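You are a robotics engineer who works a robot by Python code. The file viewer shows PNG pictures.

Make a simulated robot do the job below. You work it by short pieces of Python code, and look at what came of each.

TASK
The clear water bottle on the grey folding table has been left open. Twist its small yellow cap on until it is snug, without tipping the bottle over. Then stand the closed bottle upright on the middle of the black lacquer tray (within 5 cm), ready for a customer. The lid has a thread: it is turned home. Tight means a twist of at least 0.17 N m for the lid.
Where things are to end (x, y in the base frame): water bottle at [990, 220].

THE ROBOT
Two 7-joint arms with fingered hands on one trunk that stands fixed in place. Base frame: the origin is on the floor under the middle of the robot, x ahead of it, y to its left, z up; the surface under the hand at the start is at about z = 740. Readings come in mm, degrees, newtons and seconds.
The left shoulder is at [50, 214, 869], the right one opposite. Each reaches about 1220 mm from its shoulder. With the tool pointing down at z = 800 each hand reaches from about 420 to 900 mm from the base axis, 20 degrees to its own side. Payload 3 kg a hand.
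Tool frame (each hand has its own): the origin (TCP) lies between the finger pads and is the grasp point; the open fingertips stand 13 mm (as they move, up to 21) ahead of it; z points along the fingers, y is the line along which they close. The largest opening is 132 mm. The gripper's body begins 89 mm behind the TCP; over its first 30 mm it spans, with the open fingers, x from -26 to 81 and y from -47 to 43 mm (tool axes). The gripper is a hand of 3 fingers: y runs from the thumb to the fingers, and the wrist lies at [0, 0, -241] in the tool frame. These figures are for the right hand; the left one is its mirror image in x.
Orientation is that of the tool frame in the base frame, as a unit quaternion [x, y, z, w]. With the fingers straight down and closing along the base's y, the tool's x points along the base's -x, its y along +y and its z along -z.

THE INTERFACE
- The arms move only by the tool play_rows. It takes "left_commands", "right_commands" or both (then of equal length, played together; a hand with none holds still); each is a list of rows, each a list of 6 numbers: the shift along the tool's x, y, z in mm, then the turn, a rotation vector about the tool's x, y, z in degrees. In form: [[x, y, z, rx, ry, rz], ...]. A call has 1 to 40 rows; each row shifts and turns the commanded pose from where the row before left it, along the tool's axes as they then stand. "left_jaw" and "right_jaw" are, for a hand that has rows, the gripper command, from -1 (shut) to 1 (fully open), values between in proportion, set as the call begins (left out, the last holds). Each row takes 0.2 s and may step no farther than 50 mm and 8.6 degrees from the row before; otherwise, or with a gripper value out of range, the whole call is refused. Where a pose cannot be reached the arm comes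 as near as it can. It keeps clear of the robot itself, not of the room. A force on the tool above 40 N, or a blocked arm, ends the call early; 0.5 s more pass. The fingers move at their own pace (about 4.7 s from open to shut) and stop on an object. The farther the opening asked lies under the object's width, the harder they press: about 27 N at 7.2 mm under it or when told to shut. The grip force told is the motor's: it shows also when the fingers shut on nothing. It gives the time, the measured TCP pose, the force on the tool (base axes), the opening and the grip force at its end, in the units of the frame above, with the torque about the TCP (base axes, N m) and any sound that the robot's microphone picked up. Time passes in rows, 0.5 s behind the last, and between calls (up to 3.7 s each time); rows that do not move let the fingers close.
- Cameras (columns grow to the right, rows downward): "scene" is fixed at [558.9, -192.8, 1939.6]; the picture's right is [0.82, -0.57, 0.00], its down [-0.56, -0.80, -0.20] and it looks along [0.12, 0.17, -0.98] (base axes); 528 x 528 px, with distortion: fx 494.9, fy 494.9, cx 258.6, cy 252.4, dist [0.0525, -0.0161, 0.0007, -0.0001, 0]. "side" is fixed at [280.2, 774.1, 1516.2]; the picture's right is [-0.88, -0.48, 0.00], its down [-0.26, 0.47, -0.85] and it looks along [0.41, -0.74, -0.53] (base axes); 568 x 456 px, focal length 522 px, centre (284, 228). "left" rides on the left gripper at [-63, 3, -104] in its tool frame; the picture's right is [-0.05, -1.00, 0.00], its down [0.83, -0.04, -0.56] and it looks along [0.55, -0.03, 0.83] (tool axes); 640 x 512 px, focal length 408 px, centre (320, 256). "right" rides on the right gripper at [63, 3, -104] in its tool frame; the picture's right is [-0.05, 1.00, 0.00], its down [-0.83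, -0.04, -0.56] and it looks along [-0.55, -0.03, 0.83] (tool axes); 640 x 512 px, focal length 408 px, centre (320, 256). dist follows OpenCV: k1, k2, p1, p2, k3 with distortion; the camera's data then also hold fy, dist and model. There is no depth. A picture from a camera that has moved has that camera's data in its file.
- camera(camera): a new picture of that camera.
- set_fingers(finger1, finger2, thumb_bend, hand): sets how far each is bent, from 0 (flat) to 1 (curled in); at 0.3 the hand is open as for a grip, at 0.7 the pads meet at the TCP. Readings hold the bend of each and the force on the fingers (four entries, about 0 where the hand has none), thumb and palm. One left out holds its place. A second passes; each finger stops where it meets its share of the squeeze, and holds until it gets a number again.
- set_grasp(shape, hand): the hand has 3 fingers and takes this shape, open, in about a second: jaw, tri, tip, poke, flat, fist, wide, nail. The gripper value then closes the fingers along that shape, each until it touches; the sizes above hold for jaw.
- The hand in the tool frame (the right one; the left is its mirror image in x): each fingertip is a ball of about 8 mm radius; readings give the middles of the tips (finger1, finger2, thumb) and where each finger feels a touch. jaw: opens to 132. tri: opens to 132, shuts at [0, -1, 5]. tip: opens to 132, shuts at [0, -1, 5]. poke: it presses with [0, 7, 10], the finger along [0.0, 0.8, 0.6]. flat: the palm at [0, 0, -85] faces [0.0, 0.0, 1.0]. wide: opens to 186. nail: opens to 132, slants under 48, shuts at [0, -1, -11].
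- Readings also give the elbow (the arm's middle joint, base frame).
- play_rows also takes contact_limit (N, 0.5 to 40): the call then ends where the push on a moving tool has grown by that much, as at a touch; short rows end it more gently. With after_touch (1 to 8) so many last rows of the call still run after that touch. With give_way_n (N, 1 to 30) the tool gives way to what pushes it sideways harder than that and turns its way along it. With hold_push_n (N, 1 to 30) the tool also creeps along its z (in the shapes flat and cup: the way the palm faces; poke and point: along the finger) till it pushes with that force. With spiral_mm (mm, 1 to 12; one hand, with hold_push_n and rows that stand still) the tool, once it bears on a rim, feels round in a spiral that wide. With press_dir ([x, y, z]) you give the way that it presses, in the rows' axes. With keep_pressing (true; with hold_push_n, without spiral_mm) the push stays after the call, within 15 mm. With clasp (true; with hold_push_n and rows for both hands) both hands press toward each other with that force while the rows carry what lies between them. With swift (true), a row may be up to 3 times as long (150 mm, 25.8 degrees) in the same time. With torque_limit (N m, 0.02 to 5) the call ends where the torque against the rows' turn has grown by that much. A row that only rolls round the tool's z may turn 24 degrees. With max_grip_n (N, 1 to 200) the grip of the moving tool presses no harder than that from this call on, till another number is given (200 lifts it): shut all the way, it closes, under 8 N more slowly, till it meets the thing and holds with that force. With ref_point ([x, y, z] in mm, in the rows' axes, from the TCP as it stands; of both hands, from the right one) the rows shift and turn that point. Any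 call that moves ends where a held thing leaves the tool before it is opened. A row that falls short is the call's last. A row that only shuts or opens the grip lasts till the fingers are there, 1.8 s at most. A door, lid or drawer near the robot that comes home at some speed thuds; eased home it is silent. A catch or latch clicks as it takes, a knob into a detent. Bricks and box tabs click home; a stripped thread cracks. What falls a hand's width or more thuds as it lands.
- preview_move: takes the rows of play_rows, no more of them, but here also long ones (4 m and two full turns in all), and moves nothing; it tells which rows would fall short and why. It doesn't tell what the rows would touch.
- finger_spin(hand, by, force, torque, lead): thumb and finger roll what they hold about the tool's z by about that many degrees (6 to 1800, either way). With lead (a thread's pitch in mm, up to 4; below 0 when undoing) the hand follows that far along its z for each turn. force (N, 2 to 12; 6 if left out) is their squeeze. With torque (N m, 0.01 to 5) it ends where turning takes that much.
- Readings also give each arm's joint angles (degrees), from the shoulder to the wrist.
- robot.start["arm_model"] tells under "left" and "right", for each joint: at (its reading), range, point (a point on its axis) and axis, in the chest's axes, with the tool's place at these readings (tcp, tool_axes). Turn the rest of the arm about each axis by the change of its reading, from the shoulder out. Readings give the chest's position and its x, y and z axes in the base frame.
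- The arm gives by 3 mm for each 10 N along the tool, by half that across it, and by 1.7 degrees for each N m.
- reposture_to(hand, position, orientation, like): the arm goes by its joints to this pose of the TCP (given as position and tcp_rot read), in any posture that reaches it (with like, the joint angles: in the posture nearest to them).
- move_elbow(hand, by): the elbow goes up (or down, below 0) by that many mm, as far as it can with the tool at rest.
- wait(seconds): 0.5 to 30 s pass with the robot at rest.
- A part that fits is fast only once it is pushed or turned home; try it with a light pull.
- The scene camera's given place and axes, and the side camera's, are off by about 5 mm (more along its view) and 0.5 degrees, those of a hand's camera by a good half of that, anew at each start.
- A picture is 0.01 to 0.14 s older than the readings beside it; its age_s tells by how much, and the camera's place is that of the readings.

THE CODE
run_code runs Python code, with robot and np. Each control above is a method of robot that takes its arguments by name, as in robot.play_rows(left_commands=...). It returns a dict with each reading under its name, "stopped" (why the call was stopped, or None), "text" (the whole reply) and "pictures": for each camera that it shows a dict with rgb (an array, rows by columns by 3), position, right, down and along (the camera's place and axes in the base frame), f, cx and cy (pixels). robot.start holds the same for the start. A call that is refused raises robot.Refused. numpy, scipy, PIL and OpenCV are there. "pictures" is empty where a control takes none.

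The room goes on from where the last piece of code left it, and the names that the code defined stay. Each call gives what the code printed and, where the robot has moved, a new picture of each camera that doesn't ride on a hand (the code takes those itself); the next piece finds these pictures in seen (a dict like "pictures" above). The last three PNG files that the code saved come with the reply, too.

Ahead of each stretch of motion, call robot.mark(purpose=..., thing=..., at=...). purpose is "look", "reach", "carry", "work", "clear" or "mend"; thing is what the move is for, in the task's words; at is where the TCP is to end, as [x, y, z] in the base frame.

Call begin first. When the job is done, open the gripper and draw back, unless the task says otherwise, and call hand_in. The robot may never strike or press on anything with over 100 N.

Request:
begin()

```text
The code runs in /workdir/runs/start0.
t: 0.0
left_position: [593.5, 212.3, 1120.7]
left_tcp_rot: [0.066, 0.998, -0.001, 0.0]
left_contact_force: [-0.2, -0.5, 0.1]
left_wrist_torque: [-0.01, 0.01, 0.02]
left_grip_width: 132.0
left_gripper_force: 0.1
left_shape: jaw
left_bend: [0.3, 0.3, 0.3]
left_finger forces: [0.0, 0.0, 0.0, 0.1, 0.1, 0.0]
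left_fingertips: [[-11.9, 74.5, 4.7], [11.8, 73.5, 5.0], [0.5, -74.9, 4.6]]
left_joint angles: [0.5, 7.5, -0.4, 15.4, 0.7, 32.0, 82.3]
left_elbow: [345.7, 212.7, 1444.9]
right_position: [537.1, -330.1, 1115.9]
right_tcp_rot: [0.066, 0.998, 0.0, 0.0]
right_contact_force: [0.2, 0.0, -0.5]
right_wrist_torque: [-0.02, 0.01, 0.02]
right_grip_width: 131.7
right_gripper_force: 0.2
right_shape: jaw
right_bend: [0.3, 0.3, 0.3]
right_finger forces: [0.1, 0.0, 0.0, 0.0, 0.0, 0.1]
right_fingertips: [[12.4, 74.0, 4.4], [-12.3, 73.4, 5.2], [-0.2, -75.2, 3.8]]
right_joint angles: [13.4, 5.2, 0.0, 18.3, 0.0, 30.4, -95.8]
right_elbow: [298.7, -272.3, 1456.6]
chest position: [0.3, 0.7, 953.0]
chest axes: [[1.0, 0.0, 0.0], [0.0, 1.0, 0.0], [0.0, 0.0, 1.0]]
at 0 s; pictures: scene, side
```

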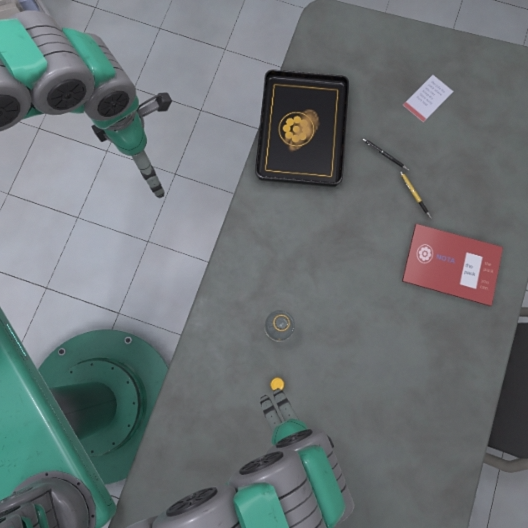

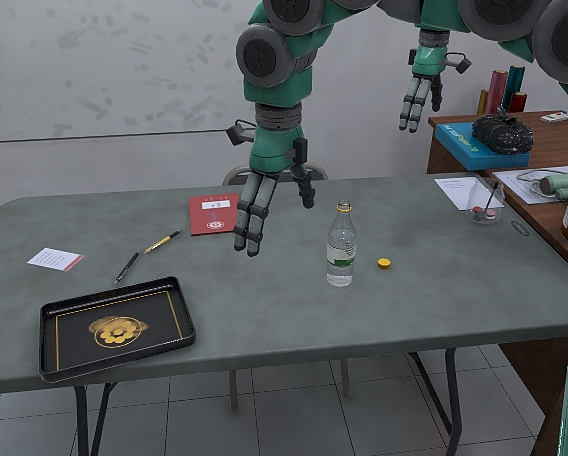

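```python
import cv2, json
from PIL import Image
print(robot.start.keys())
for k,v in robot.start.items():
    if k not in('pictures','text'): print(k, v)
P=robot.start['pictures']
for k,v in P.items():
    print(k,{a:b for a,b in v.items() if a!='rgb'})
def crop(pic,x0,y0,x1,y1,s,name):
    im=pic['rgb'][y0:y1,x0:x1]
    im=cv2.resize(im,None,fx=s,fy=s,interpolation=cv2.INTER_CUBIC)
    Image.fromarray(im).save(name)
crop(P['scene'],240,290,320,410,8,'a.png')
crop(P['side'],310,190,410,300,8,'b.png')
```

```text
dict_keys(['stopped', 'text', 't', 'left_position', 'left_tcp_rot', 'left_contact_force', 'left_wrist_torque', 'left_grip_width', 'left_gripper_force', 'left_shape', 'left_bend', 'left_finger forces', 'left_fingertips', 'left_joint angles', 'left_elbow', 'right_position', 'right_tcp_rot', 'right_contact_force', 'right_wrist_torque', 'right_grip_width', 'right_gripper_force', 'right_shape', 'right_bend', 'right_finger forces', 'right_fingertips', 'right_joint angles', 'right_elbow', 'chest position', 'chest axes', 'pictures', 'arm_model'])
stopped None
t 0.0
left_position [593.5, 212.3, 1120.7]
left_tcp_rot [0.066, 0.998, -0.001, 0.0]
left_contact_force [-0.2, -0.5, 0.1]
left_wrist_torque [-0.01, 0.01, 0.02]
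left_grip_width 132.0
left_gripper_force 0.1
left_shape jaw
left_bend [0.3, 0.3, 0.3]
left_finger forces [0.0, 0.0, 0.0, 0.1, 0.1, 0.0]
left_fingertips [[-11.9, 74.5, 4.7], [11.8, 73.5, 5.0], [0.5, -74.9, 4.6]]
left_joint angles [0.5, 7.5, -0.4, 15.4, 0.7, 32.0, 82.3]
left_elbow [345.7, 212.7, 1444.9]
right_position [537.1, -330.1, 1115.9]
right_tcp_rot [0.066, 0.998, 0.0, 0.0]
right_contact_force [0.2, 0.0, -0.5]
right_wrist_torque [-0.02, 0.01, 0.02]
right_grip_width 131.7
right_gripper_force 0.2
right_shape jaw
right_bend [0.3, 0.3, 0.3]
right_finger forces [0.1, 0.0, 0.0, 0.0, 0.0, 0.1]
right_fingertips [[12.4, 74.0, 4.4], [-12.3, 73.4, 5.2], [-0.2, -75.2, 3.8]]
right_joint angles [13.4, 5.2, 0.0, 18.3, 0.0, 30.4, -95.8]
right_elbow [298.7, -272.3, 1456.6]
chest position [0.3, 0.7, 953.0]
chest axes [[1.0, 0.0, 0.0], [0.0, 1.0, 0.0], [0.0, 0.0, 1.0]]
arm_model {'left': {'at': [0.46, 7.53, -0.4, 15.36, 0.74, 31.99, 82.35], 'range': [[-141.0, 141.0], [-24.0, 37.0], [-36.0, 36.0], [-17.0, 37.0], [-164.0, 164.0], [-39.0, 39.0], [-172.0, 172.0]], 'point': [[50.0, 213.8, -85.0], [79.6, 214.0, 148.3], [137.8, 213.9, 288.2], [344.8, 211.9, 490.7], [420.1, 212.0, 498.6], [593.5, 212.2, 407.9], [593.5, 212.2, 347.9]], 'axis': [[0.0, 0.0, 1.0], [-0.0239, 2.9999, 0.0], [-1.8466, -0.0147, 0.7681], [-0.0105, 3.9997, 0.0513], [-0.9946, -0.0013, -0.1042], [-0.0038, 3.0, -0.0001], [0.0, 0.0, 1.0]], 'slides': [False, False, False, False, False, False, False], 'tcp': [593.5, 212.2, 166.6], 'tool_axes': [[-0.9913, 0.1319, 0.0], [0.1319, 0.9913, 0.0], [0.0, 0.0, -1.0]]}, 'right': {'at': [13.38, 5.21, -0.02, 18.32, 0.05, 30.37, -95.79], 'range': [[-141.0, 141.0], [-24.0, 37.0], [-36.0, 36.0], [-17.0, 37.0], [-164.0, 164.0], [-39.0, 39.0], [-172.0, 172.0]], 'point': [[50.0, -213.7, -85.0],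 [70.0, -218.5, 150.0], [109.7, -227.9, 295.9], [298.5, -272.6, 503.3], [372.2, -290.1, 504.8], [537.4, -329.4, 403.7], [537.4, -329.4, 343.7]], 'axis': [[0.0, 0.0, -1.0], [0.6942, 2.9186, 0.0], [1.8739, -0.4457, -0.5383], [0.9246, 3.8917, -0.0033], [0.9727, -0.2311, 0.0195], [0.6934, 2.9188, 0.0], [0.0001, 0.0, -1.0]], 'slides': [False, False, False, False, False, False, False], 'tcp': [537.5, -329.4, 162.3], 'tool_axes': [[-0.9913, 0.1318, -0.0001], [0.1318, 0.9913, 0.0], [0.0001, 0.0, -1.0]]}}
scene {'position': array([ 558.9, -192.8, 1939.6]), 'right': array([ 0.8196, -0.5729,  0.    ]), 'down': array([-0.5608, -0.8023, -0.2047]), 'along': array([ 0.1173,  0.1678, -0.9788]), 'f': 494.9, 'cx': 258.6, 'cy': 252.4, 'fy': 494.9, 'dist': array([ 0.0525, -0.0161,  0.0007, -0.0001,  0.    ]), 'model': 'radial', 'age_s': 0.091}
right {'position': array([ 476. , -317.6, 1220.2]), 'right': array([1.830e-01, 9.831e-01, 3.000e-04]), 'down': array([ 0.8171, -0.1522,  0.556 ]), 'along': array([ 0.5466, -0.1015, -0.8312]), 'f': 407.8, 'cx': 320.0, 'cy': 256.0, 'age_s': 0.018}
left {'position': array([ 656.9,  207.3, 1226.2]), 'right': array([-8.000e-02, -9.968e-01, -7.000e-04]), 'down': array([-0.8294,  0.0661,  0.5548]), 'along': array([-0.553 ,  0.0449, -0.832 ]), 'f': 407.8, 'cx': 320.0, 'cy': 256.0, 'age_s': 0.025}
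side {'position': array([ 280.2,  774.1, 1516.2]), 'right': array([-0.8776, -0.4794,  0.    ]), 'down': array([-0.2556,  0.4679, -0.846 ]), 'along': array([ 0.4056, -0.7424, -0.5332]), 'f': 522.1, 'cx': 284.0, 'cy': 228.0, 'age_s': 0.119}
at 0 s; pictures: a.png, b.png
```

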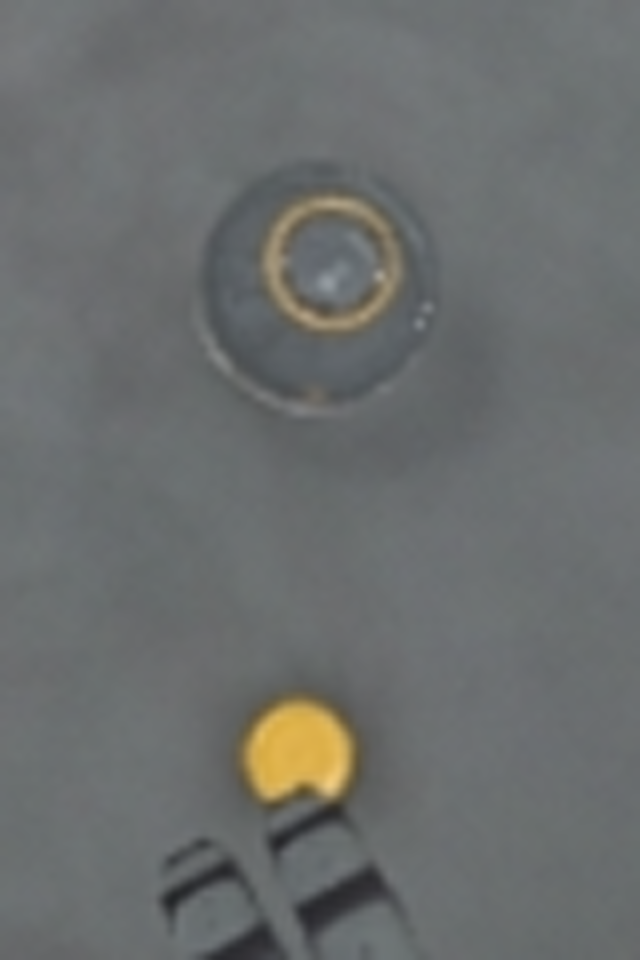

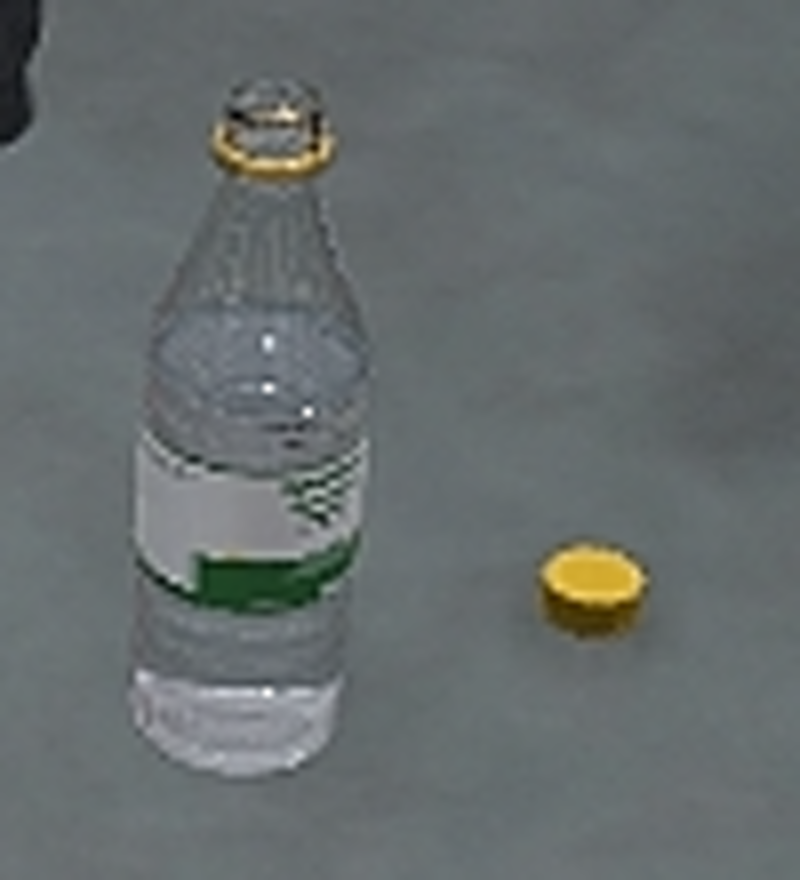

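```python
from scipy.spatial.transform import Rotation as R
def ray(pic,u,v):
    K=np.array([[pic['f'],0,pic['cx']],[0,pic.get('fy',pic['f']),pic['cy']],[0,0,1]])
    d=np.array(pic.get('dist',np.zeros(5)),float)
    x,y=cv2.undistortPoints(np.array([[[u,v]]],float),K,d)[0,0]
    r=x*np.array(pic['right'])+y*np.array(pic['down'])+np.array(pic['along'])
    return np.array(pic['position'],float), r/np.linalg.norm(r)
def atz(pic,u,v,z):
    o,r=ray(pic,u,v); return o+r*(z-o[2])/r[2]
def tri(*obs):
    A=np.zeros((3,3));b=np.zeros(3);rs=[]
    for pic,u,v in obs:
        o,r=ray(pic,u,v);M=np.eye(3)-np.outer(r,r);A+=M;b+=M@o;rs.append((o,M))
    p=np.linalg.solve(A,b)
    return p,[np.linalg.norm(M@(p-o)) for o,M in rs]
def proj(pic,p):
    p=np.atleast_2d(np.array(p,float))-np.array(pic['position'])
    c=np.stack([p@pic['right'],p@pic['down'],p@pic['along']],1)
    K=np.array([[pic['f'],0,pic['cx']],[0,pic.get('fy',pic['f']),pic['cy']],[0,0,1]])
    d=np.array(pic.get('dist',np.zeros(5)),float)
    return cv2.projectPoints(c,np.zeros(3),np.zeros(3),K,d)[0][:,0]
sc,sd=P['scene'],P['side']
def un(x0,y0,s,u,v): return x0+(u+.5)/s-.5, y0+(v+.5)/s-.5
print('cap top',tri((sc,*un(240,290,8,299,752)),(sd,*un(310,190,8,594,574))))
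print('ring',tri((sc,*un(240,290,8,332,264)),(sd,*un(310,190,8,274,143))))
print('bottom',atz(sd,*un(310,190,8,236,705),740))
print('tray',tri((sc,296,129),(sd,118,332)), atz(sc,303,127,745))
for a,b in [((267,71),(41,383)),((349,77),(40,304)),((342,185),(178,276)),((256,179),(196,341))]:
    print(tri((sc,*a),(sd,*b)))
print('book',tri((sc,402,281),(sd,236,231)),tri((sc,415,224),(sd,191,234)))
print('card',tri((sc,403,105),(sd,66,271)),tri((sc,422,123),(sd,84,256)))
Image.fromarray(P['right']['rgb']).save('a.png');Image.fromarray(P['left']['rgb']).save('b.png')
```

```text
cap top (array([ 562.3962393 , -266.12573865,  757.60689251]), [np.float64(4.180236121349261), np.float64(4.180236121349609)])
ring (array([ 637.50725512, -163.39106643,  942.2378799 ]), [np.float64(4.543110151979431), np.float64(4.543110151979247)])
bottom [ 645.36208882 -172.48517804  740.        ]
tray (array([972.90458322, 226.99869016, 744.07268906]), [np.float64(3.8855834227315773), np.float64(3.8855834227315142)]) [987.01858371 218.53764962 745.        ]
(array([1001.86798078,  401.44271438,  748.1259207 ]), [np.float64(0.9720235684403972), np.float64(0.9720235684405122)])
(array([1163.70405212,  258.81076778,  765.63931084]), [np.float64(5.023269045775077), np.float64(5.023269045775127)])
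(array([970.17767961,  31.20507703, 762.33880127]), [np.float64(1.1281174489745331), np.float64(1.128117448974521)])
(array([809.22963114, 173.06100239, 748.73700906]), [np.float64(4.40608405349213), np.float64(4.406084053491945)])
book (array([ 966.7846601 , -239.21990638,  733.20167114]), [np.float64(16.974736345220464), np.float64(16.974736345220343)]) (array([1066.12530496, -149.25662307,  746.76202762]), [np.float64(5.183890854557531), np.float64(5.183890854557593)])
card (array([1244.8778805 ,  122.95626762,  736.88208315]), [np.float64(4.4231170683400585), np.float64(4.423117068340016)]) (array([1254.66212495,   54.83069411,  736.26220606]), [np.float64(5.0871469129833935), np.float64(5.087146912983274)])
at 0 s; pictures: a.png, b.png
```

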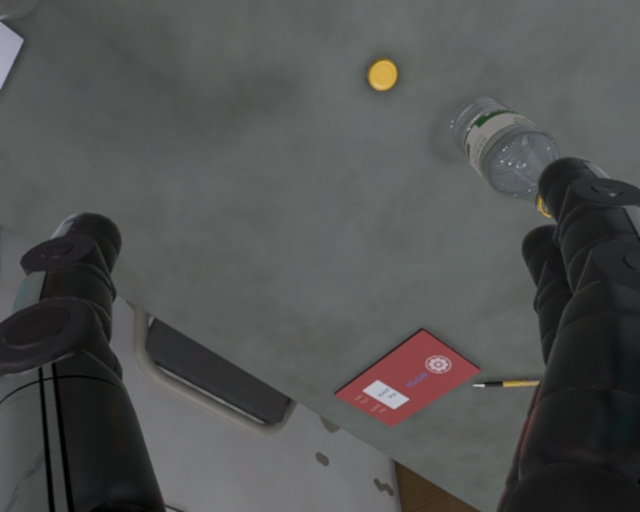

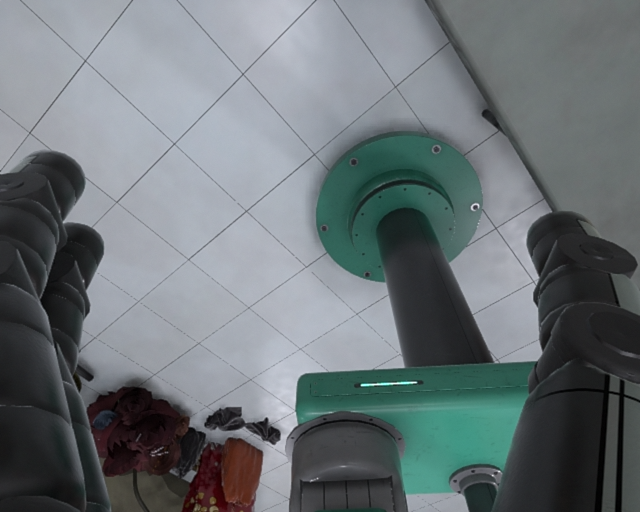

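```python
rc=P['right']
crop(rc,350,40,580,230,4,'a.png')
print('cap r+side',tri((rc,382.5,74.5),(sd,*un(310,190,8,594,574))))
print('cap r',atz(rc,382.5,74.5,755),'scene',atz(sc,*un(240,290,8,299,752),755))
print('ring scene',atz(sc,*un(240,290,8,332,264),942),'side',atz(sd,*un(310,190,8,274,143),942))
def depth(pic,p): return (np.array(p)-pic['position'])@pic['along']
print('cap dia',112/8*depth(sc,[562,-266,755])/sc['f'],106/8*depth(sd,[562,-266,755])/sd['f'],30*depth(rc,[562,-266,755])/rc['f'])
print('bottle dia',240/8*depth(sc,[640,-166,860])/sc['f'],226/8*depth(sd,[640,-166,820])/sd['f'])
print('ring dia',140/8*depth(sc,[640,-166,942])/sc['f'],122/8*depth(sd,[640,-166,942])/sd['f'])
for z in (740,760,780,800,820,840,860,880,900,920,940,950,960): print(z,(proj(sd,[642,-163,z])[0]-[310,190]+.5)*8)

state=dict(robot.start)
def pose(h,s=None):
    s=s or state
    return np.array(s[h+'_position'],float),R.from_quat(s[h+'_tcp_rot'])
def rows_from(poses):
    out=[]
    for (p0,r0),(p1,r1) in zip(poses[:-1],poses[1:]):
        out.append([*map(float,r0.inv().apply(p1-p0)),*map(float,(r0.inv()*r1).as_rotvec(degrees=True))])
    return out
def side_rot(a,t):
    a,t=np.radians([a,t]); z=np.array([np.cos(a)*np.cos(t),np.sin(a)*np.cos(t),-np.sin(t)]); y=np.array([-np.sin(a),np.cos(a),0])
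    return R.from_matrix(np.stack([np.cross(y,z),y,z],1))
def down_rot(yaw): return side_rot(yaw,90)
def bez(ctrl,r0,r1,n,rot_end=1.0):
    ctrl=np.array(ctrl,float); out=[]; rv=(r0.inv()*r1).as_rotvec()
    for i in range(n+1):
        u=i/n; s=u*u*(3-2*u); s=0.35*u+0.65*s
        c=ctrl.copy()
        while len(c)>1: c=c[:-1]*(1-s)+c[1:]*s
        out.append((c[0],r0*R.from_rotvec(rv*min(1,s/rot_end))))
    return out
B=np.array([640,-166,825.])
pl,rl=pose('left')
for a in (-40,-55,-70,-85):
  for t in (0,12):
    r=side_rot(a,t); z=r.apply([0,0,1])
    ps=bez([pl,B-130*z],rl,r,25)+[(B-60*z,r),(B+10*z,r)]
    res=robot.preview_move(left_commands=rows_from(ps)); print(a,t,res['text'][:400])
```

```text
cap r+side (array([ 566.93538679, -267.25387528,  755.84854062]), [np.float64(0.10597415220396403), np.float64(0.10597415220377873)])
cap r [ 566.99416268 -267.1768924   755.        ] scene [ 558.37989193 -267.45542811  755.        ]
ring scene [ 633.20377403 -164.83271981  942.        ] side [ 642.17864466 -162.92880001  942.        ]
cap dia 32.463002828854314 32.797370465428074 31.518717999019128
bottle dia 64.90538795716306 65.7459885462555
ring dia 35.023371640735505 33.591142578050174
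740 [233.95415983 725.97301324]
760 [237.70346707 672.81688742]
780 [241.51752396 618.74276795]
800 [245.39802241 563.72666741]
820 [249.34671383 507.7437553 ]
840 [253.36541169 450.76832068]
860 [257.45599439 392.7737328 ]
880 [261.62040808 333.73239957]
900 [265.86066984 273.61572384]
920 [270.17887088 212.39405717]
940 [274.57718002 150.03665109]
950 [276.80707499 118.42212347]
960 [279.05784729  86.51160559]
-40 0 left hand would fall short: row 13, 14, 15, 16, 17, 18, 19, 20, 21, 22, 23, 24, 25, 26, 27 (row 13: joint 4 at its end (1 is at the shoulder); short by 6.0 mm and 1.0 degrees; another posture of the arm reaches the last pose)
left fingertips at the last pose, as now bent (base frame): [[699.0, -119.0, 836.0], [699.0, -119.0, 812.0], [603.0, -232.0, 824.0]]
-40 12 left hand would fall short: row 15, 16, 17, 18, 19, 20, 21, 22, 23, 24, 25, 26, 27 (row 15: joint 4 at its end (1 is at the shoulder); short by 16.0 mm and 3.0 degrees; another posture of the arm reaches the last pose)
left fingertips at the last pose, as now bent (base frame): [[701.0, -120.0, 833.0], [697.0, -117.0, 809.0], [602.0, -232.0, 821.0]]
-55 0 left hand would fall short: row 15, 16, 17, 18, 19, 20, 21, 22, 23, 24, 25, 26, 27 (row 15: joint 4 at its end (1 is at the shoulder); short by 21.0 mm and 5.0 degrees; another posture of the arm reaches the last pose)
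left fingertips at the last pose, as now bent (base frame): [[709.0, -135.0, 836.0], [709.0, -135.0, 812.0], [587.0, -220.0, 824.0]]
-55 12 left hand would fall short: row 17, 18, 19, 20, 21, 22, 23, 24, 25, 26 (row 17: joint 4 at its end (1 is at the shoulder); short by 18.0 mm and 4.0 degrees; another posture of the arm reaches the last pose)
left fingertips at the last pose, as now bent (base frame): [[710.0, -137.0, 833.0], [707.0, -133.0, 809.0], [586.0, -220.0, 821.0]]
-70 0 every row is in reach
left fingertips at the last pose, as now bent (base frame): [[715.0, -154.0, 836.0], [715.0, -154.0, 812.0], [574.0, -204.0, 824.0]]
-70 12 every row is in reach
left fingertips at the last pose, as now bent (base frame): [[715.0, -157.0, 832.0], [714.0, -152.0, 809.0], [574.0, -204.0, 821.0]]
-85 0 every row is in reach
left fingertips at the last pose, as now bent (base frame): [[715.0, -174.0, 836.0], [715.0, -174.0, 812.0], [567.0, -186.0, 824.0]]
-85 12 every row is in reach
left fingertips at the last pose, as now bent (base frame): [[715.0, -176.0, 833.0], [715.0, -171.0, 809.0], [566.0, -186.0, 821.0]]
at 0 s; pictures: scene, side, a.png
```

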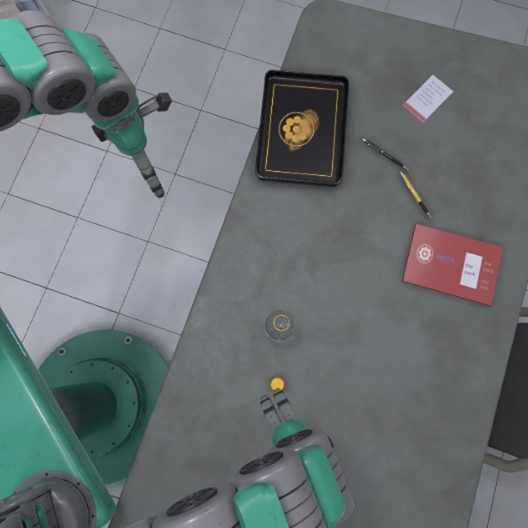

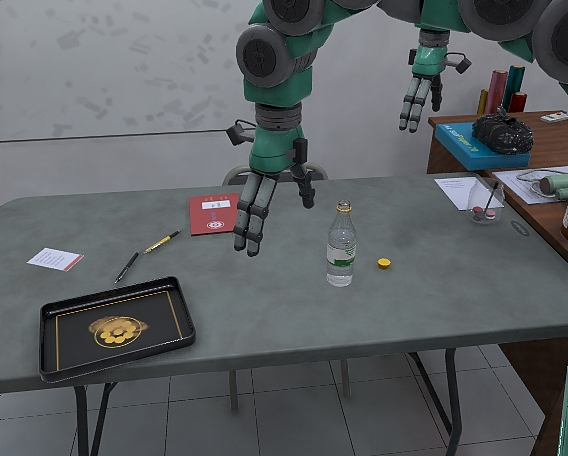

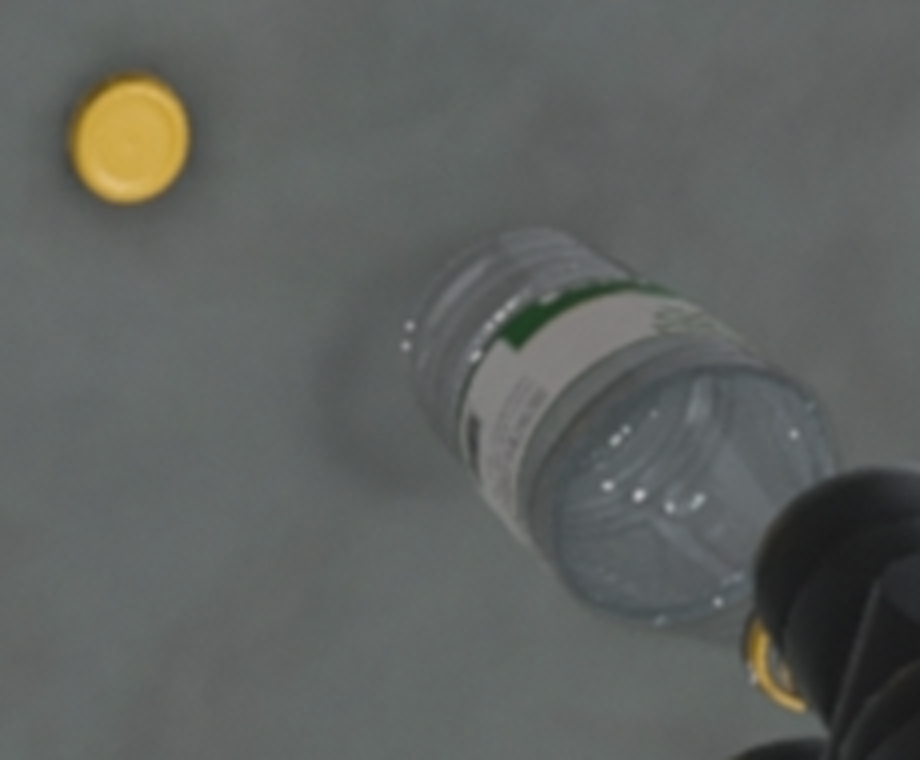

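```python
B=np.array([642,-163,830.]); C=np.array([567,-267,755.])
rL=side_rot(-70,10); zL=rL.apply([0,0,1])
pl,rl=pose('left'); pr,rr=pose('right')
preL=B-105*zL
psL=bez([pl,preL-90*zL+[0,0,30],preL],rl,rL,20,0.92)
rR=down_rot(62)
preR=np.array([C[0],C[1],825.])
psR=bez([pr,preR+[0,0,120],preR],rr,rR,20,0.85)
print(np.abs(rows_from(psL)).max(0),np.abs(rows_from(psR)).max(0))
print(robot.preview_move(left_commands=rows_from(psL),right_commands=rows_from(psR))['text'])
T=np.array([990,220,834.])
for a in(-70,-45,-25):
    r2=side_rot(a,10); z2=r2.apply([0,0,1])
    full=psL+[(B+8*zL,rL)]+bez([B+8*zL,B+[0,0,90],T+[0,0,90],T+8*z2],rL,r2,12)[1:]+[(T-120*z2,r2),(T-160*z2+[0,0,80],r2)]
    print(a,robot.preview_move(left_commands=rows_from(full))['text'])
N=np.array([642,-163,965.])
full=psR+[(C+[0,0,7],rR),(C+[0,0,240],down_rot(68)),(N+[0,0,30],down_rot(76)),(N,down_rot(76))]+[(N,down_rot(76-30*i)) for i in range(1,13)]
print(robot.preview_move(right_commands=rows_from(full))['text'])
```

```text
[ 4.77247287 15.6103212  25.31367298  3.10227491  5.12471568  3.70903483] [4.04344583e+00 5.25659631e+00 1.95950817e+01 1.65598218e-16
 2.38410283e-16 5.40884828e+00]
every row is in reach
left fingertips at the last pose, as now bent (base frame): [[679.0, -47.0, 858.0], [677.0, -43.0, 834.0], [538.0, -95.0, 846.0]]
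right fingertips at the last pose, as now bent (base frame): [[497.0, -242.0, 820.0], [508.0, -221.0, 820.0], [634.0, -302.0, 821.0]]
-70 left hand would fall short: row 30, 31, 32, 33, 34, 35 (row 30: the arm can't take that pose from this posture; short by 45.0 mm and 0.0 degrees; no clear posture reaches the last pose from here; it does with the tool turned by [21.0, 4.0, 21.0] degrees about the base axes)
left fingertips at the last pose, as now bent (base frame): [[1008.0, 387.0, 952.0], [1007.0, 391.0, 929.0], [867.0, 339.0, 941.0]]
-45 every row is in reach
left fingertips at the last pose, as now bent (base frame): [[936.0, 379.0, 952.0], [933.0, 382.0, 929.0], [829.0, 276.0, 940.0]]
-25 every row is in reach
left fingertips at the last pose, as now bent (base frame): [[885.0, 351.0, 952.0], [881.0, 353.0, 929.0], [819.0, 217.0, 941.0]]
right hand would fall short: row 36 (row 36: joint 7 at its end (1 is at the shoulder); short by 1.0 mm and 16.0 degrees; another posture of the arm reaches the last pose)
right fingertips at the last pose, as now bent (base frame): [[568.0, -156.0, 960.0], [574.0, -133.0, 960.0], [715.0, -181.0, 961.0]]
at 0 s; pictures: scene, side
```

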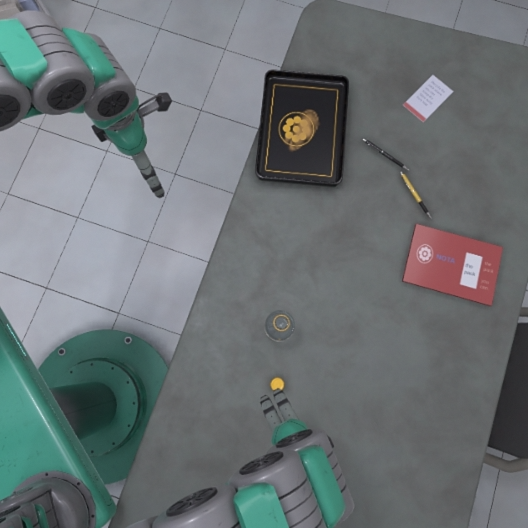

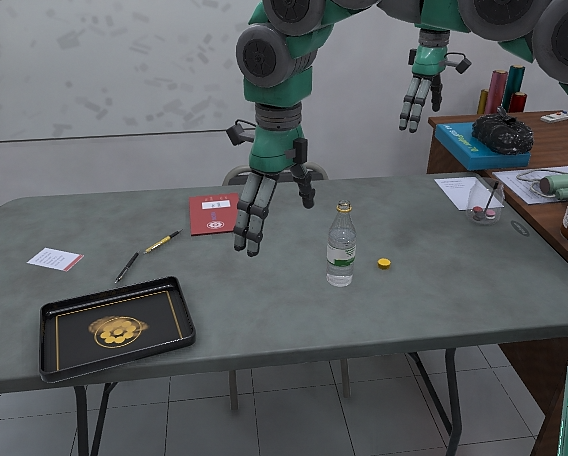

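```python
def show(s,hs=('left','right')):
    print('t',s['t'],'stopped',s['stopped'])
    for h in hs:
        for k in ('position','tcp_rot','contact_force','wrist_torque','grip_width','gripper_force','finger forces','fingertips','joint angles'):
            print(' ',h,k,s.get(h+'_'+k))
def play(**kw):
    s=robot.play_rows(**kw); state.update(s); return s
rR=down_rot(58)
psR=bez([pr,preR+[0,0,120],preR],rr,rR,20,0.85)
robot.mark(purpose='reach',thing='water bottle (left hand) and yellow cap (right hand)',at=[567,-267,762])
s=play(left_commands=rows_from(psL),right_commands=rows_from(psR),left_jaw=0.75,right_jaw=-0.12)
print(s['text'])
L1=robot.camera(camera='left')['pictures']['left']; R1=robot.camera(camera='right')['pictures']['right']
S1=dict(state)
Image.fromarray(L1['rgb']).save('a.png');Image.fromarray(R1['rgb']).save('b.png')
```

```text
t: 6.3
left_position: [605.7, -66.4, 846.0]
left_tcp_rot: [0.442, 0.627, -0.368, 0.526]
left_contact_force: [0.6, -0.7, -0.4]
left_wrist_torque: [-0.02, 0.0, -0.01]
left_grip_width: 114.2
left_gripper_force: 0.0
left_shape: jaw
left_bend: [0.35, 0.35, 0.36]
left_finger forces: [0.0, 0.0, 0.0, 0.1, 0.0, 0.1]
left_fingertips: [[-11.5, 64.9, 6.1], [12.0, 65.3, 6.0], [0.3, -67.3, 4.1]]
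left_joint angles: [-9.2, 17.5, 27.4, 29.9, 69.9, 16.6, -85.0]
left_elbow: [444.6, 336.0, 1096.5]
right_position: [567.0, -265.4, 825.0]
right_tcp_rot: [-0.485, 0.874, 0.001, -0.001]
right_contact_force: [-0.1, 0.4, -0.4]
right_wrist_torque: [0.01, -0.03, 0.0]
right_grip_width: 57.5
right_gripper_force: 0.0
right_shape: jaw
right_bend: [0.53, 0.53, 0.53]
right_finger forces: [0.0, 0.0, 0.0, 0.0, 0.0, 0.1]
right_fingertips: [[11.9, 36.1, 4.8], [-11.8, 36.3, 4.8], [0.2, -38.0, 4.5]]
right_joint angles: [0.8, 10.5, 7.1, 26.4, -17.7, 14.5, -143.4]
right_elbow: [414.8, -279.7, 1306.8]
left joints allow a turn about the tool's z of: [90.0, -260.0]
right joints allow a turn about the tool's z of: [350.0, -40.0]
chest position: [0.3, 0.7, 953.0]
chest axes: [[1.0, 0.0, 0.0], [0.0, 1.0, 0.0], [0.0, 0.0, 1.0]]
at 6 s; pictures: scene, side, a.png, b.png
```

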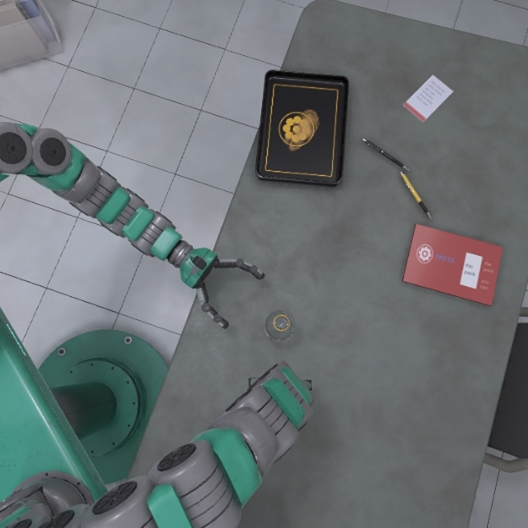

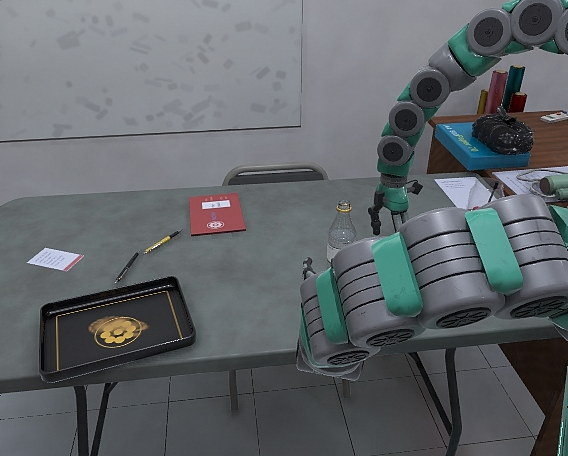

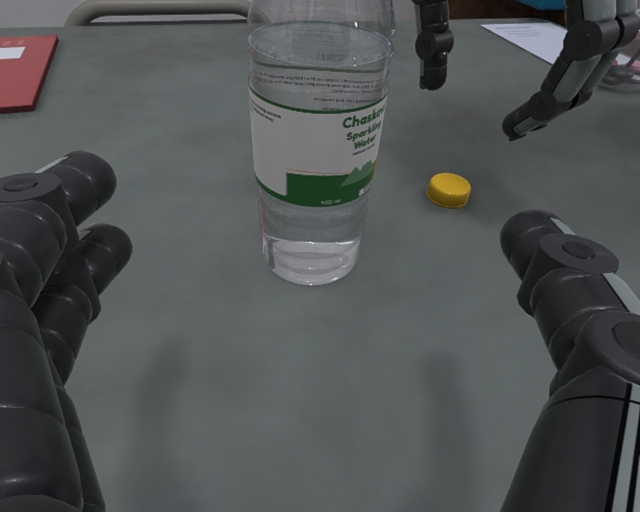

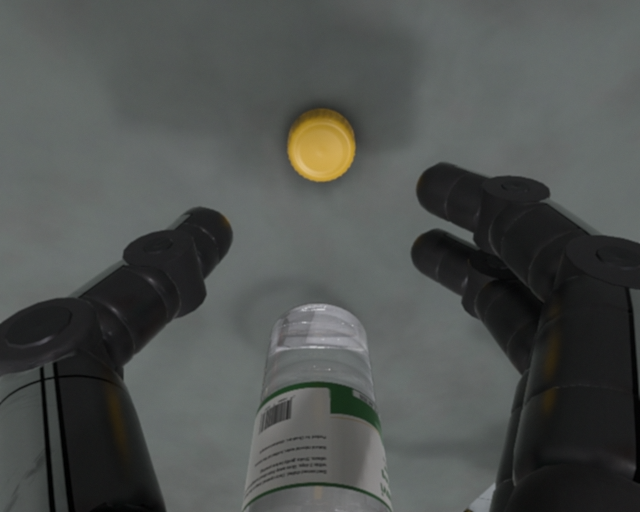

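```python
from scipy.optimize import least_squares
from scipy.spatial import ConvexHull
def circ(c,r,n=90,rot=None):
    a=np.linspace(0,2*np.pi,n,endpoint=False); q=np.stack([np.cos(a),np.sin(a),0*a],1)*r
    if rot is not None: q=rot.apply(q)
    return np.array(c)+q
def ycont(pic,box,thr=None,s=4):
    x0,y0,x1,y1=box
    im=cv2.resize(pic['rgb'][y0:y1,x0:x1].astype(np.float32),None,fx=s,fy=s,interpolation=cv2.INTER_CUBIC)
    y=(im[...,0]-im[...,2])/(im.sum(2)+30)
    m=(y>(thr or 0.5*np.percentile(y[y>0.08],60))).astype(np.uint8)
    c=max(cv2.findContours(m,cv2.RETR_EXTERNAL,cv2.CHAIN_APPROX_NONE)[0],key=cv2.contourArea)[:,0]
    return (c+.5)/s-.5+[x0,y0]
def sdist(poly,pts):
    h=ConvexHull(poly); return (pts@h.equations[:,:2].T+h.equations[:,2]).max(1)
obs=[(R1,ycont(R1,(275,95,370,195))[::6]),(L1,ycont(L1,(415,160,485,220))[::6]),(rc,ycont(rc,(360,50,405,100))[::6])]
def res(x):
    pts=np.vstack([circ([x[0],x[1],x[2]],x[4]),circ([x[0],x[1],x[3]-1.5],x[4]),circ([x[0],x[1],x[3]],x[4]-1.5)])
    return np.concatenate([sdist(proj(p,pts),c) for p,c in obs])
f=least_squares(res,[567,-267,740,755,16]); print(f.x,np.std(f.fun))
for p,c in obs[:2]:
    def r1(x):
        pts=np.vstack([circ([x[0],x[1],740],x[3]),circ([x[0],x[1],x[2]-1.5],x[3]),circ([x[0],x[1],x[2]],x[3]-1.5)])
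        return sdist(proj(p,pts),c)
    g=least_squares(r1,[567,-267,755,16]); print(g.x,np.std(g.fun))
def overlay(pic,ptsl,box,s,name):
    x0,y0,x1,y1=box
    im=cv2.resize(pic['rgb'][y0:y1,x0:x1],None,fx=s,fy=s,interpolation=cv2.INTER_CUBIC).copy()
    cols=[(255,0,0),(0,255,255),(255,0,255),(0,255,0),(0,0,255)]
    for i,pts in enumerate(ptsl):
        for u in (proj(pic,pts)-[x0,y0]+.5)*s-.5: cv2.circle(im,tuple(np.round(u).astype(int).tolist()),1,cols[i%5],-1)
    Image.fromarray(im).save(name)
def tipcircs(pic,h,st):
    p,r=pose(h,st); out=[]
    for t in st[h+'_fingertips']:
        c=p+r.apply(t); d=c-pic['position']; out.append(circ(c,8,40,R.align_vectors([d],[[0,0,1]])[0]))
    return [np.vstack(out)]
bl=[circ([642,-163,z],32.5) for z in(740,800,845,870)]
overlay(L1,bl+tipcircs(L1,'left',S1)+tipcircs(L1,'right',S1),(40,0,600,330),2,'a.png')
overlay(R1,bl+tipcircs(R1,'right',S1),(150,80,520,512),2,'b.png')
crop(L1,410,160,490,220,10,'c.png')
```

```text
[ 566.73333787 -265.6482463   742.22650289  754.76357811   15.26491839] 1.075432005670034
[ 566.84306229 -264.82023393  752.13000218   15.46304742] 0.24123161106167051
[ 568.01236223 -269.20105716  752.89920819   15.5607998 ] 0.1756379062710837
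at 6 s; pictures: a.png, b.png, c.png
```

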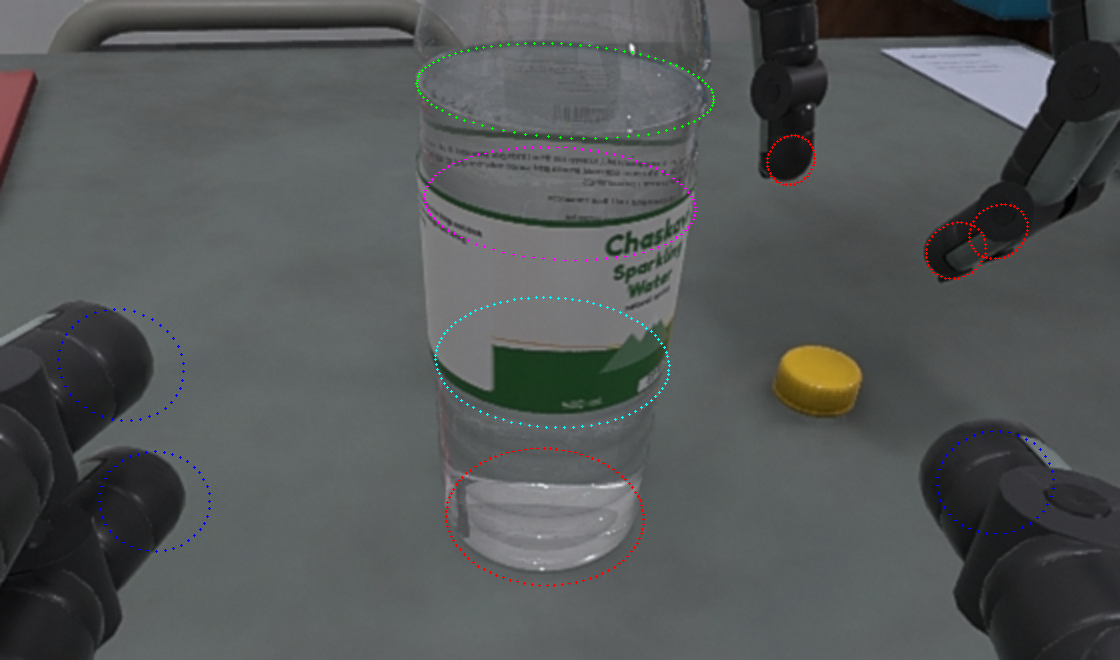

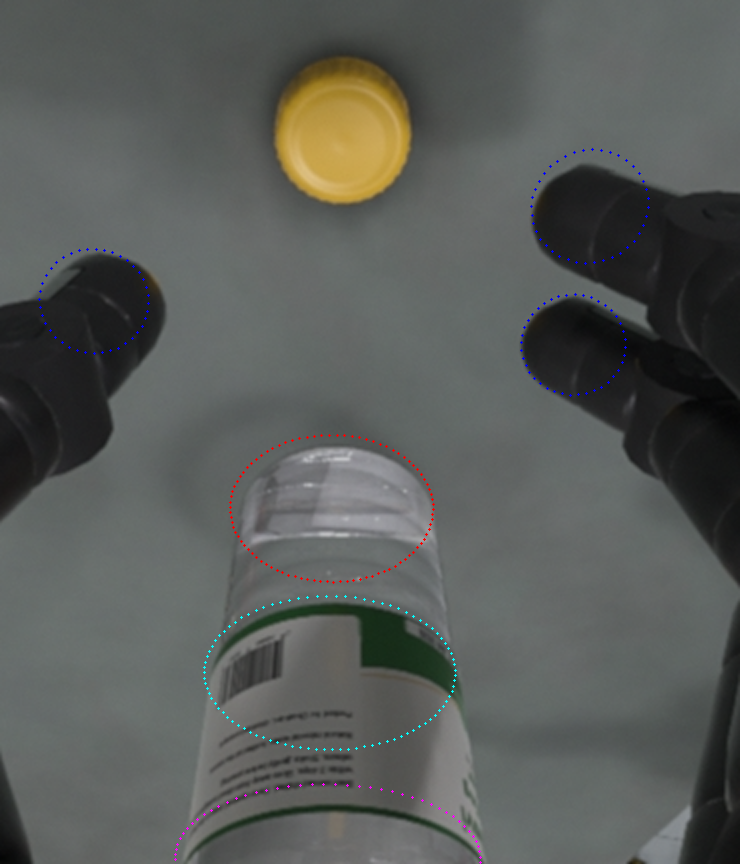

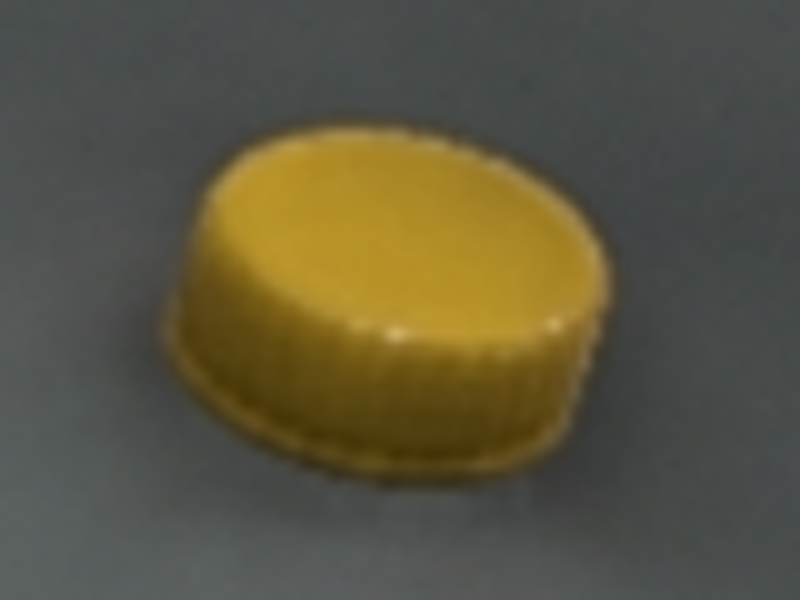

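```python
B=np.array([641,-163.3,838.])
pl,rl=pose('left'); pr,rr=pose('right')
psL=bez([pl,B-4*zL],rl,rL,8)
psR=bez([pr,[567.5,-266.7,790],[567.5,-266.7,761]],rr,rR,8)
robot.mark(purpose='reach',thing='water bottle (left hand) and yellow cap (right hand)',at=[567.5,-266.7,756])
s=play(left_commands=rows_from(psL),right_commands=rows_from(psR),left_jaw=0.35,right_jaw=-0.33)
show(s)
L2=robot.camera(camera='left')['pictures']['left']; R2=robot.camera(camera='right')['pictures']['right']
S2=dict(state)
bl=[circ([641,-163.3,z],32.5) for z in(745,805,853)]
overlay(L2,bl+tipcircs(L2,'left',S2),(0,0,640,512),2,'a.png')
overlay(R2,[circ([567,-266.7,754],15.3),circ([567,-266.7,742],15.3)]+tipcircs(R2,'right',S2),(150,100,520,400),3,'b.png')
```

```text
t 8.3 stopped None
  left position [640.2, -158.1, 840.1]
  left tcp_rot [0.439, 0.628, -0.368, 0.526]
  left contact_force [0.5, -0.5, 0.3]
  left wrist_torque [0.01, -0.01, -0.01]
  left grip_width 86.8
  left gripper_force 0.2
  left finger forces [0.0, 0.0, 0.0, 0.0, 0.1, 0.1]
  left fingertips [[-11.8, 52.1, 5.3], [12.1, 52.1, 5.6], [0.2, -53.9, 4.6]]
  left joint angles [-26.9, 18.1, 30.2, 26.9, 78.2, 16.7, -82.2]
  right position [567.1, -266.4, 760.4]
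  right tcp_rot [-0.485, 0.875, 0.0, -0.001]
  right contact_force [0.2, 0.3, 0.3]
  right wrist_torque [-0.01, 0.0, -0.03]
  right grip_width 43.7
  right gripper_force 0.0
  right finger forces [0.1, 0.0, 0.0, 0.1, 0.0, 0.0]
  right fingertips [[12.3, 29.8, 4.8], [-12.0, 30.1, 5.1], [-0.3, -31.1, 4.1]]
  right joint angles [1.6, 12.7, 6.7, 27.1, -18.8, 11.5, -142.2]
at 8 s; pictures: scene, side, a.png, b.png
```

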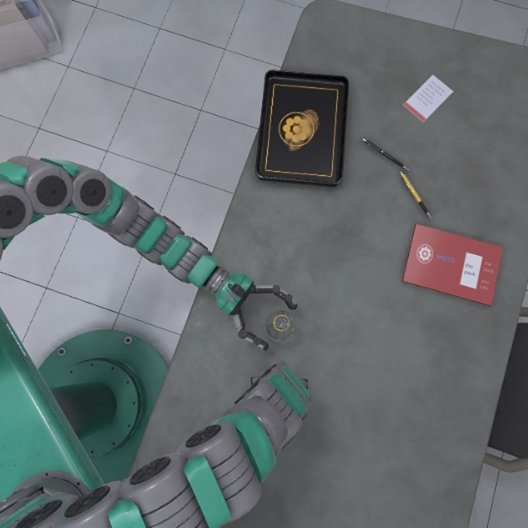

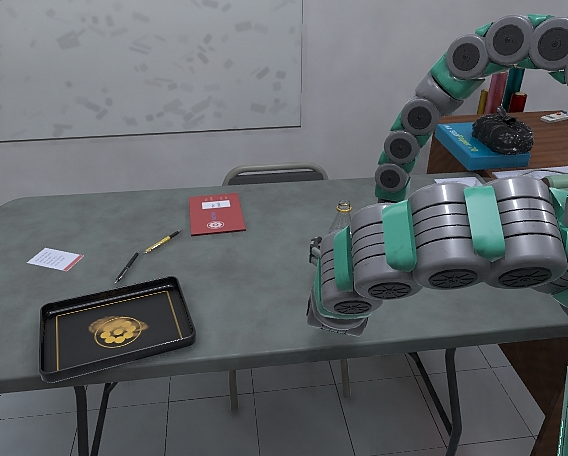

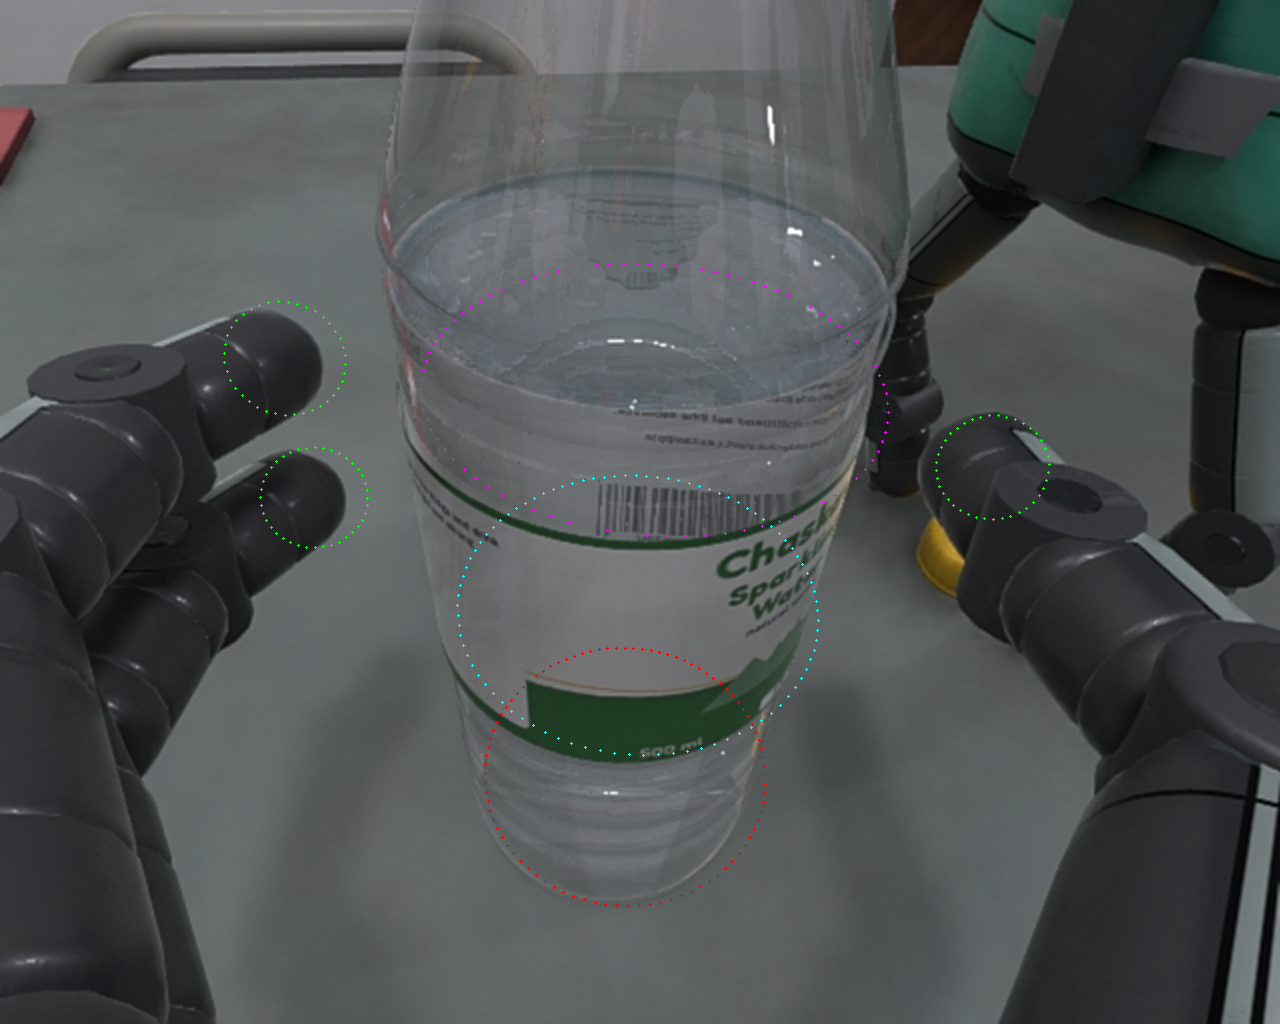

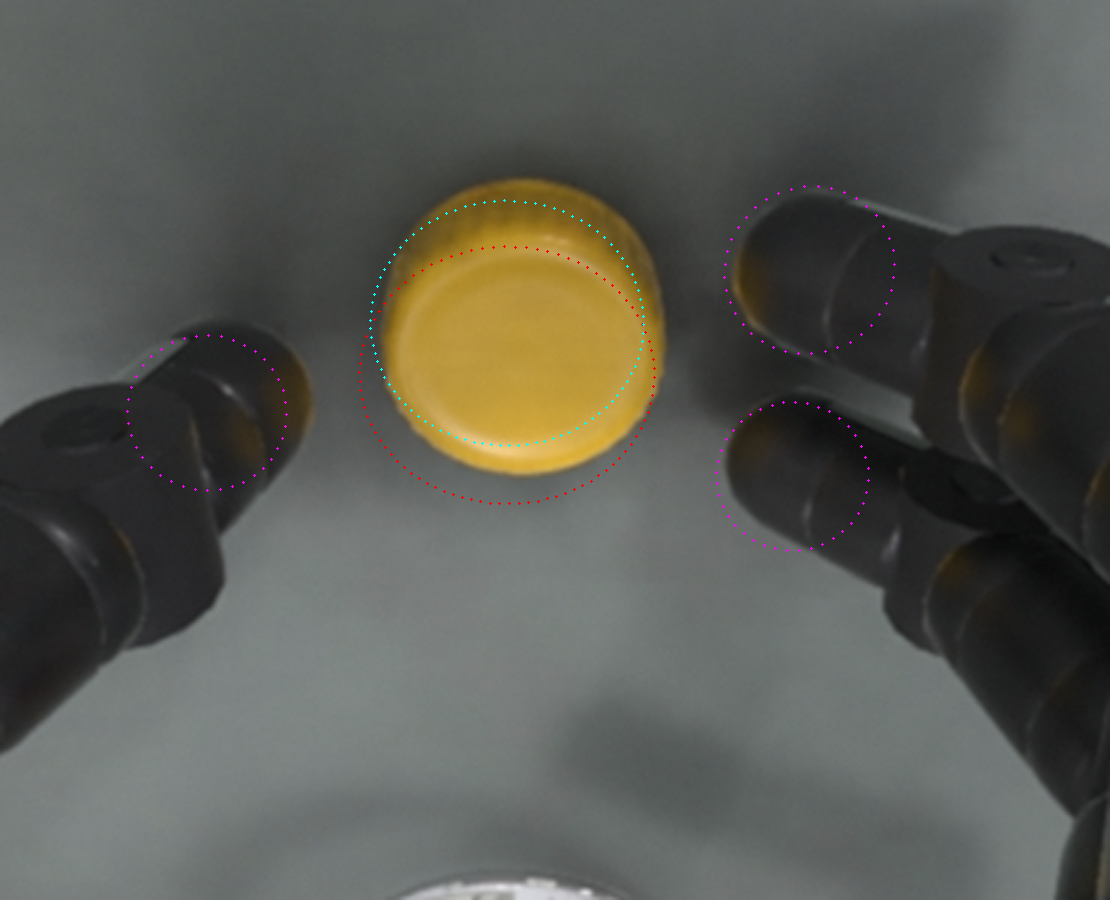

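```python
obs=[(R1,ycont(R1,(275,95,370,195))[::6]),(R2,ycont(R2,(262,145,385,275))[::6]),(rc,ycont(rc,(360,50,405,100))[::6])]
f=least_squares(res,[567,-267,740,755,16]); print(f.x,np.std(f.fun))
robot.mark(purpose='reach',thing='water bottle (left hand) and yellow cap (right hand)',at=[567,-266.5,753])
rowsR=[[0.3,0,2,0,0,0],[0.2,0,1.5,0,0,0]]+[[0,0,0.8,0,0,0]]*8
s=play(left_commands=[[0]*6]*len(rowsR),right_commands=rowsR,left_jaw=-1,max_grip_n=20,contact_limit=2.0)
print(s['text'])
L3=robot.camera(camera='left')['pictures']['left']; R3=robot.camera(camera='right')['pictures']['right']
S3=dict(state)
overlay(L3,bl+tipcircs(L3,'left',S3),(0,0,640,512),2,'a.png')
overlay(R3,tipcircs(R3,'right',S3),(150,100,520,400),3,'b.png')
```

```text
[ 568.5917692  -261.5927058   725.52358987  740.24477951   16.53781251] 1.5628611142137945
t: 10.4
left_position: [640.7, -157.9, 840.3]
left_tcp_rot: [0.438, 0.629, -0.367, 0.528]
left_contact_force: [1.0, -0.2, -1.0]
left_wrist_torque: [0.01, -0.01, 0.0]
left_grip_width: 55.8
left_gripper_force: 20.2
left_shape: jaw
left_bend: [0.54, 0.54, 0.52]
left_finger forces: [9.6, 9.3, 0.0, 0.0, 18.1, 0.0]
left_fingertips: [[-11.7, 34.2, 4.7], [11.7, 34.2, 5.2], [-0.2, -38.0, 4.0]]
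left_touch: [[-12.2, 28.9, 5.0], [11.5, 29.0, 4.6], [-0.6, -31.9, 3.5]]
left_joint angles: [-27.0, 18.1, 30.3, 26.9, 78.2, 16.7, -82.3]
left_elbow: [470.0, 241.7, 1089.1]
right_position: [567.8, -269.6, 754.6]
right_tcp_rot: [-0.485, 0.875, 0.001, 0.0]
right_contact_force: [0.1, -0.3, -0.2]
right_wrist_torque: [0.04, -0.01, 0.01]
right_grip_width: 44.0
right_gripper_force: 0.1
right_shape: jaw
right_bend: [0.57, 0.57, 0.57]
right_finger forces: [0.1, 0.0, 0.1, 0.0, 0.0, 0.0]
right_fingertips: [[12.3, 29.8, 4.8], [-12.0, 30.1, 5.1], [-0.3, -31.1, 4.1]]
right_joint angles: [1.7, 12.9, 6.7, 27.1, -19.0, 11.2, -142.2]
right_elbow: [446.8, -279.6, 1257.1]
left joints allow a turn about the tool's z of: [90.0, -250.0]
right joints allow a turn about the tool's z of: [360.0, -40.0]
chest position: [0.3, 0.7, 953.0]
chest axes: [[1.0, 0.0, 0.0], [0.0, 1.0, 0.0], [0.0, 0.0, 1.0]]
stopped in row 8 (right hand): the force on the tool changed by as much as was asked; the commanded pose now lies on the row's line, as far along as the tool got
at 10 s; pictures: scene, side, a.png, b.png
```

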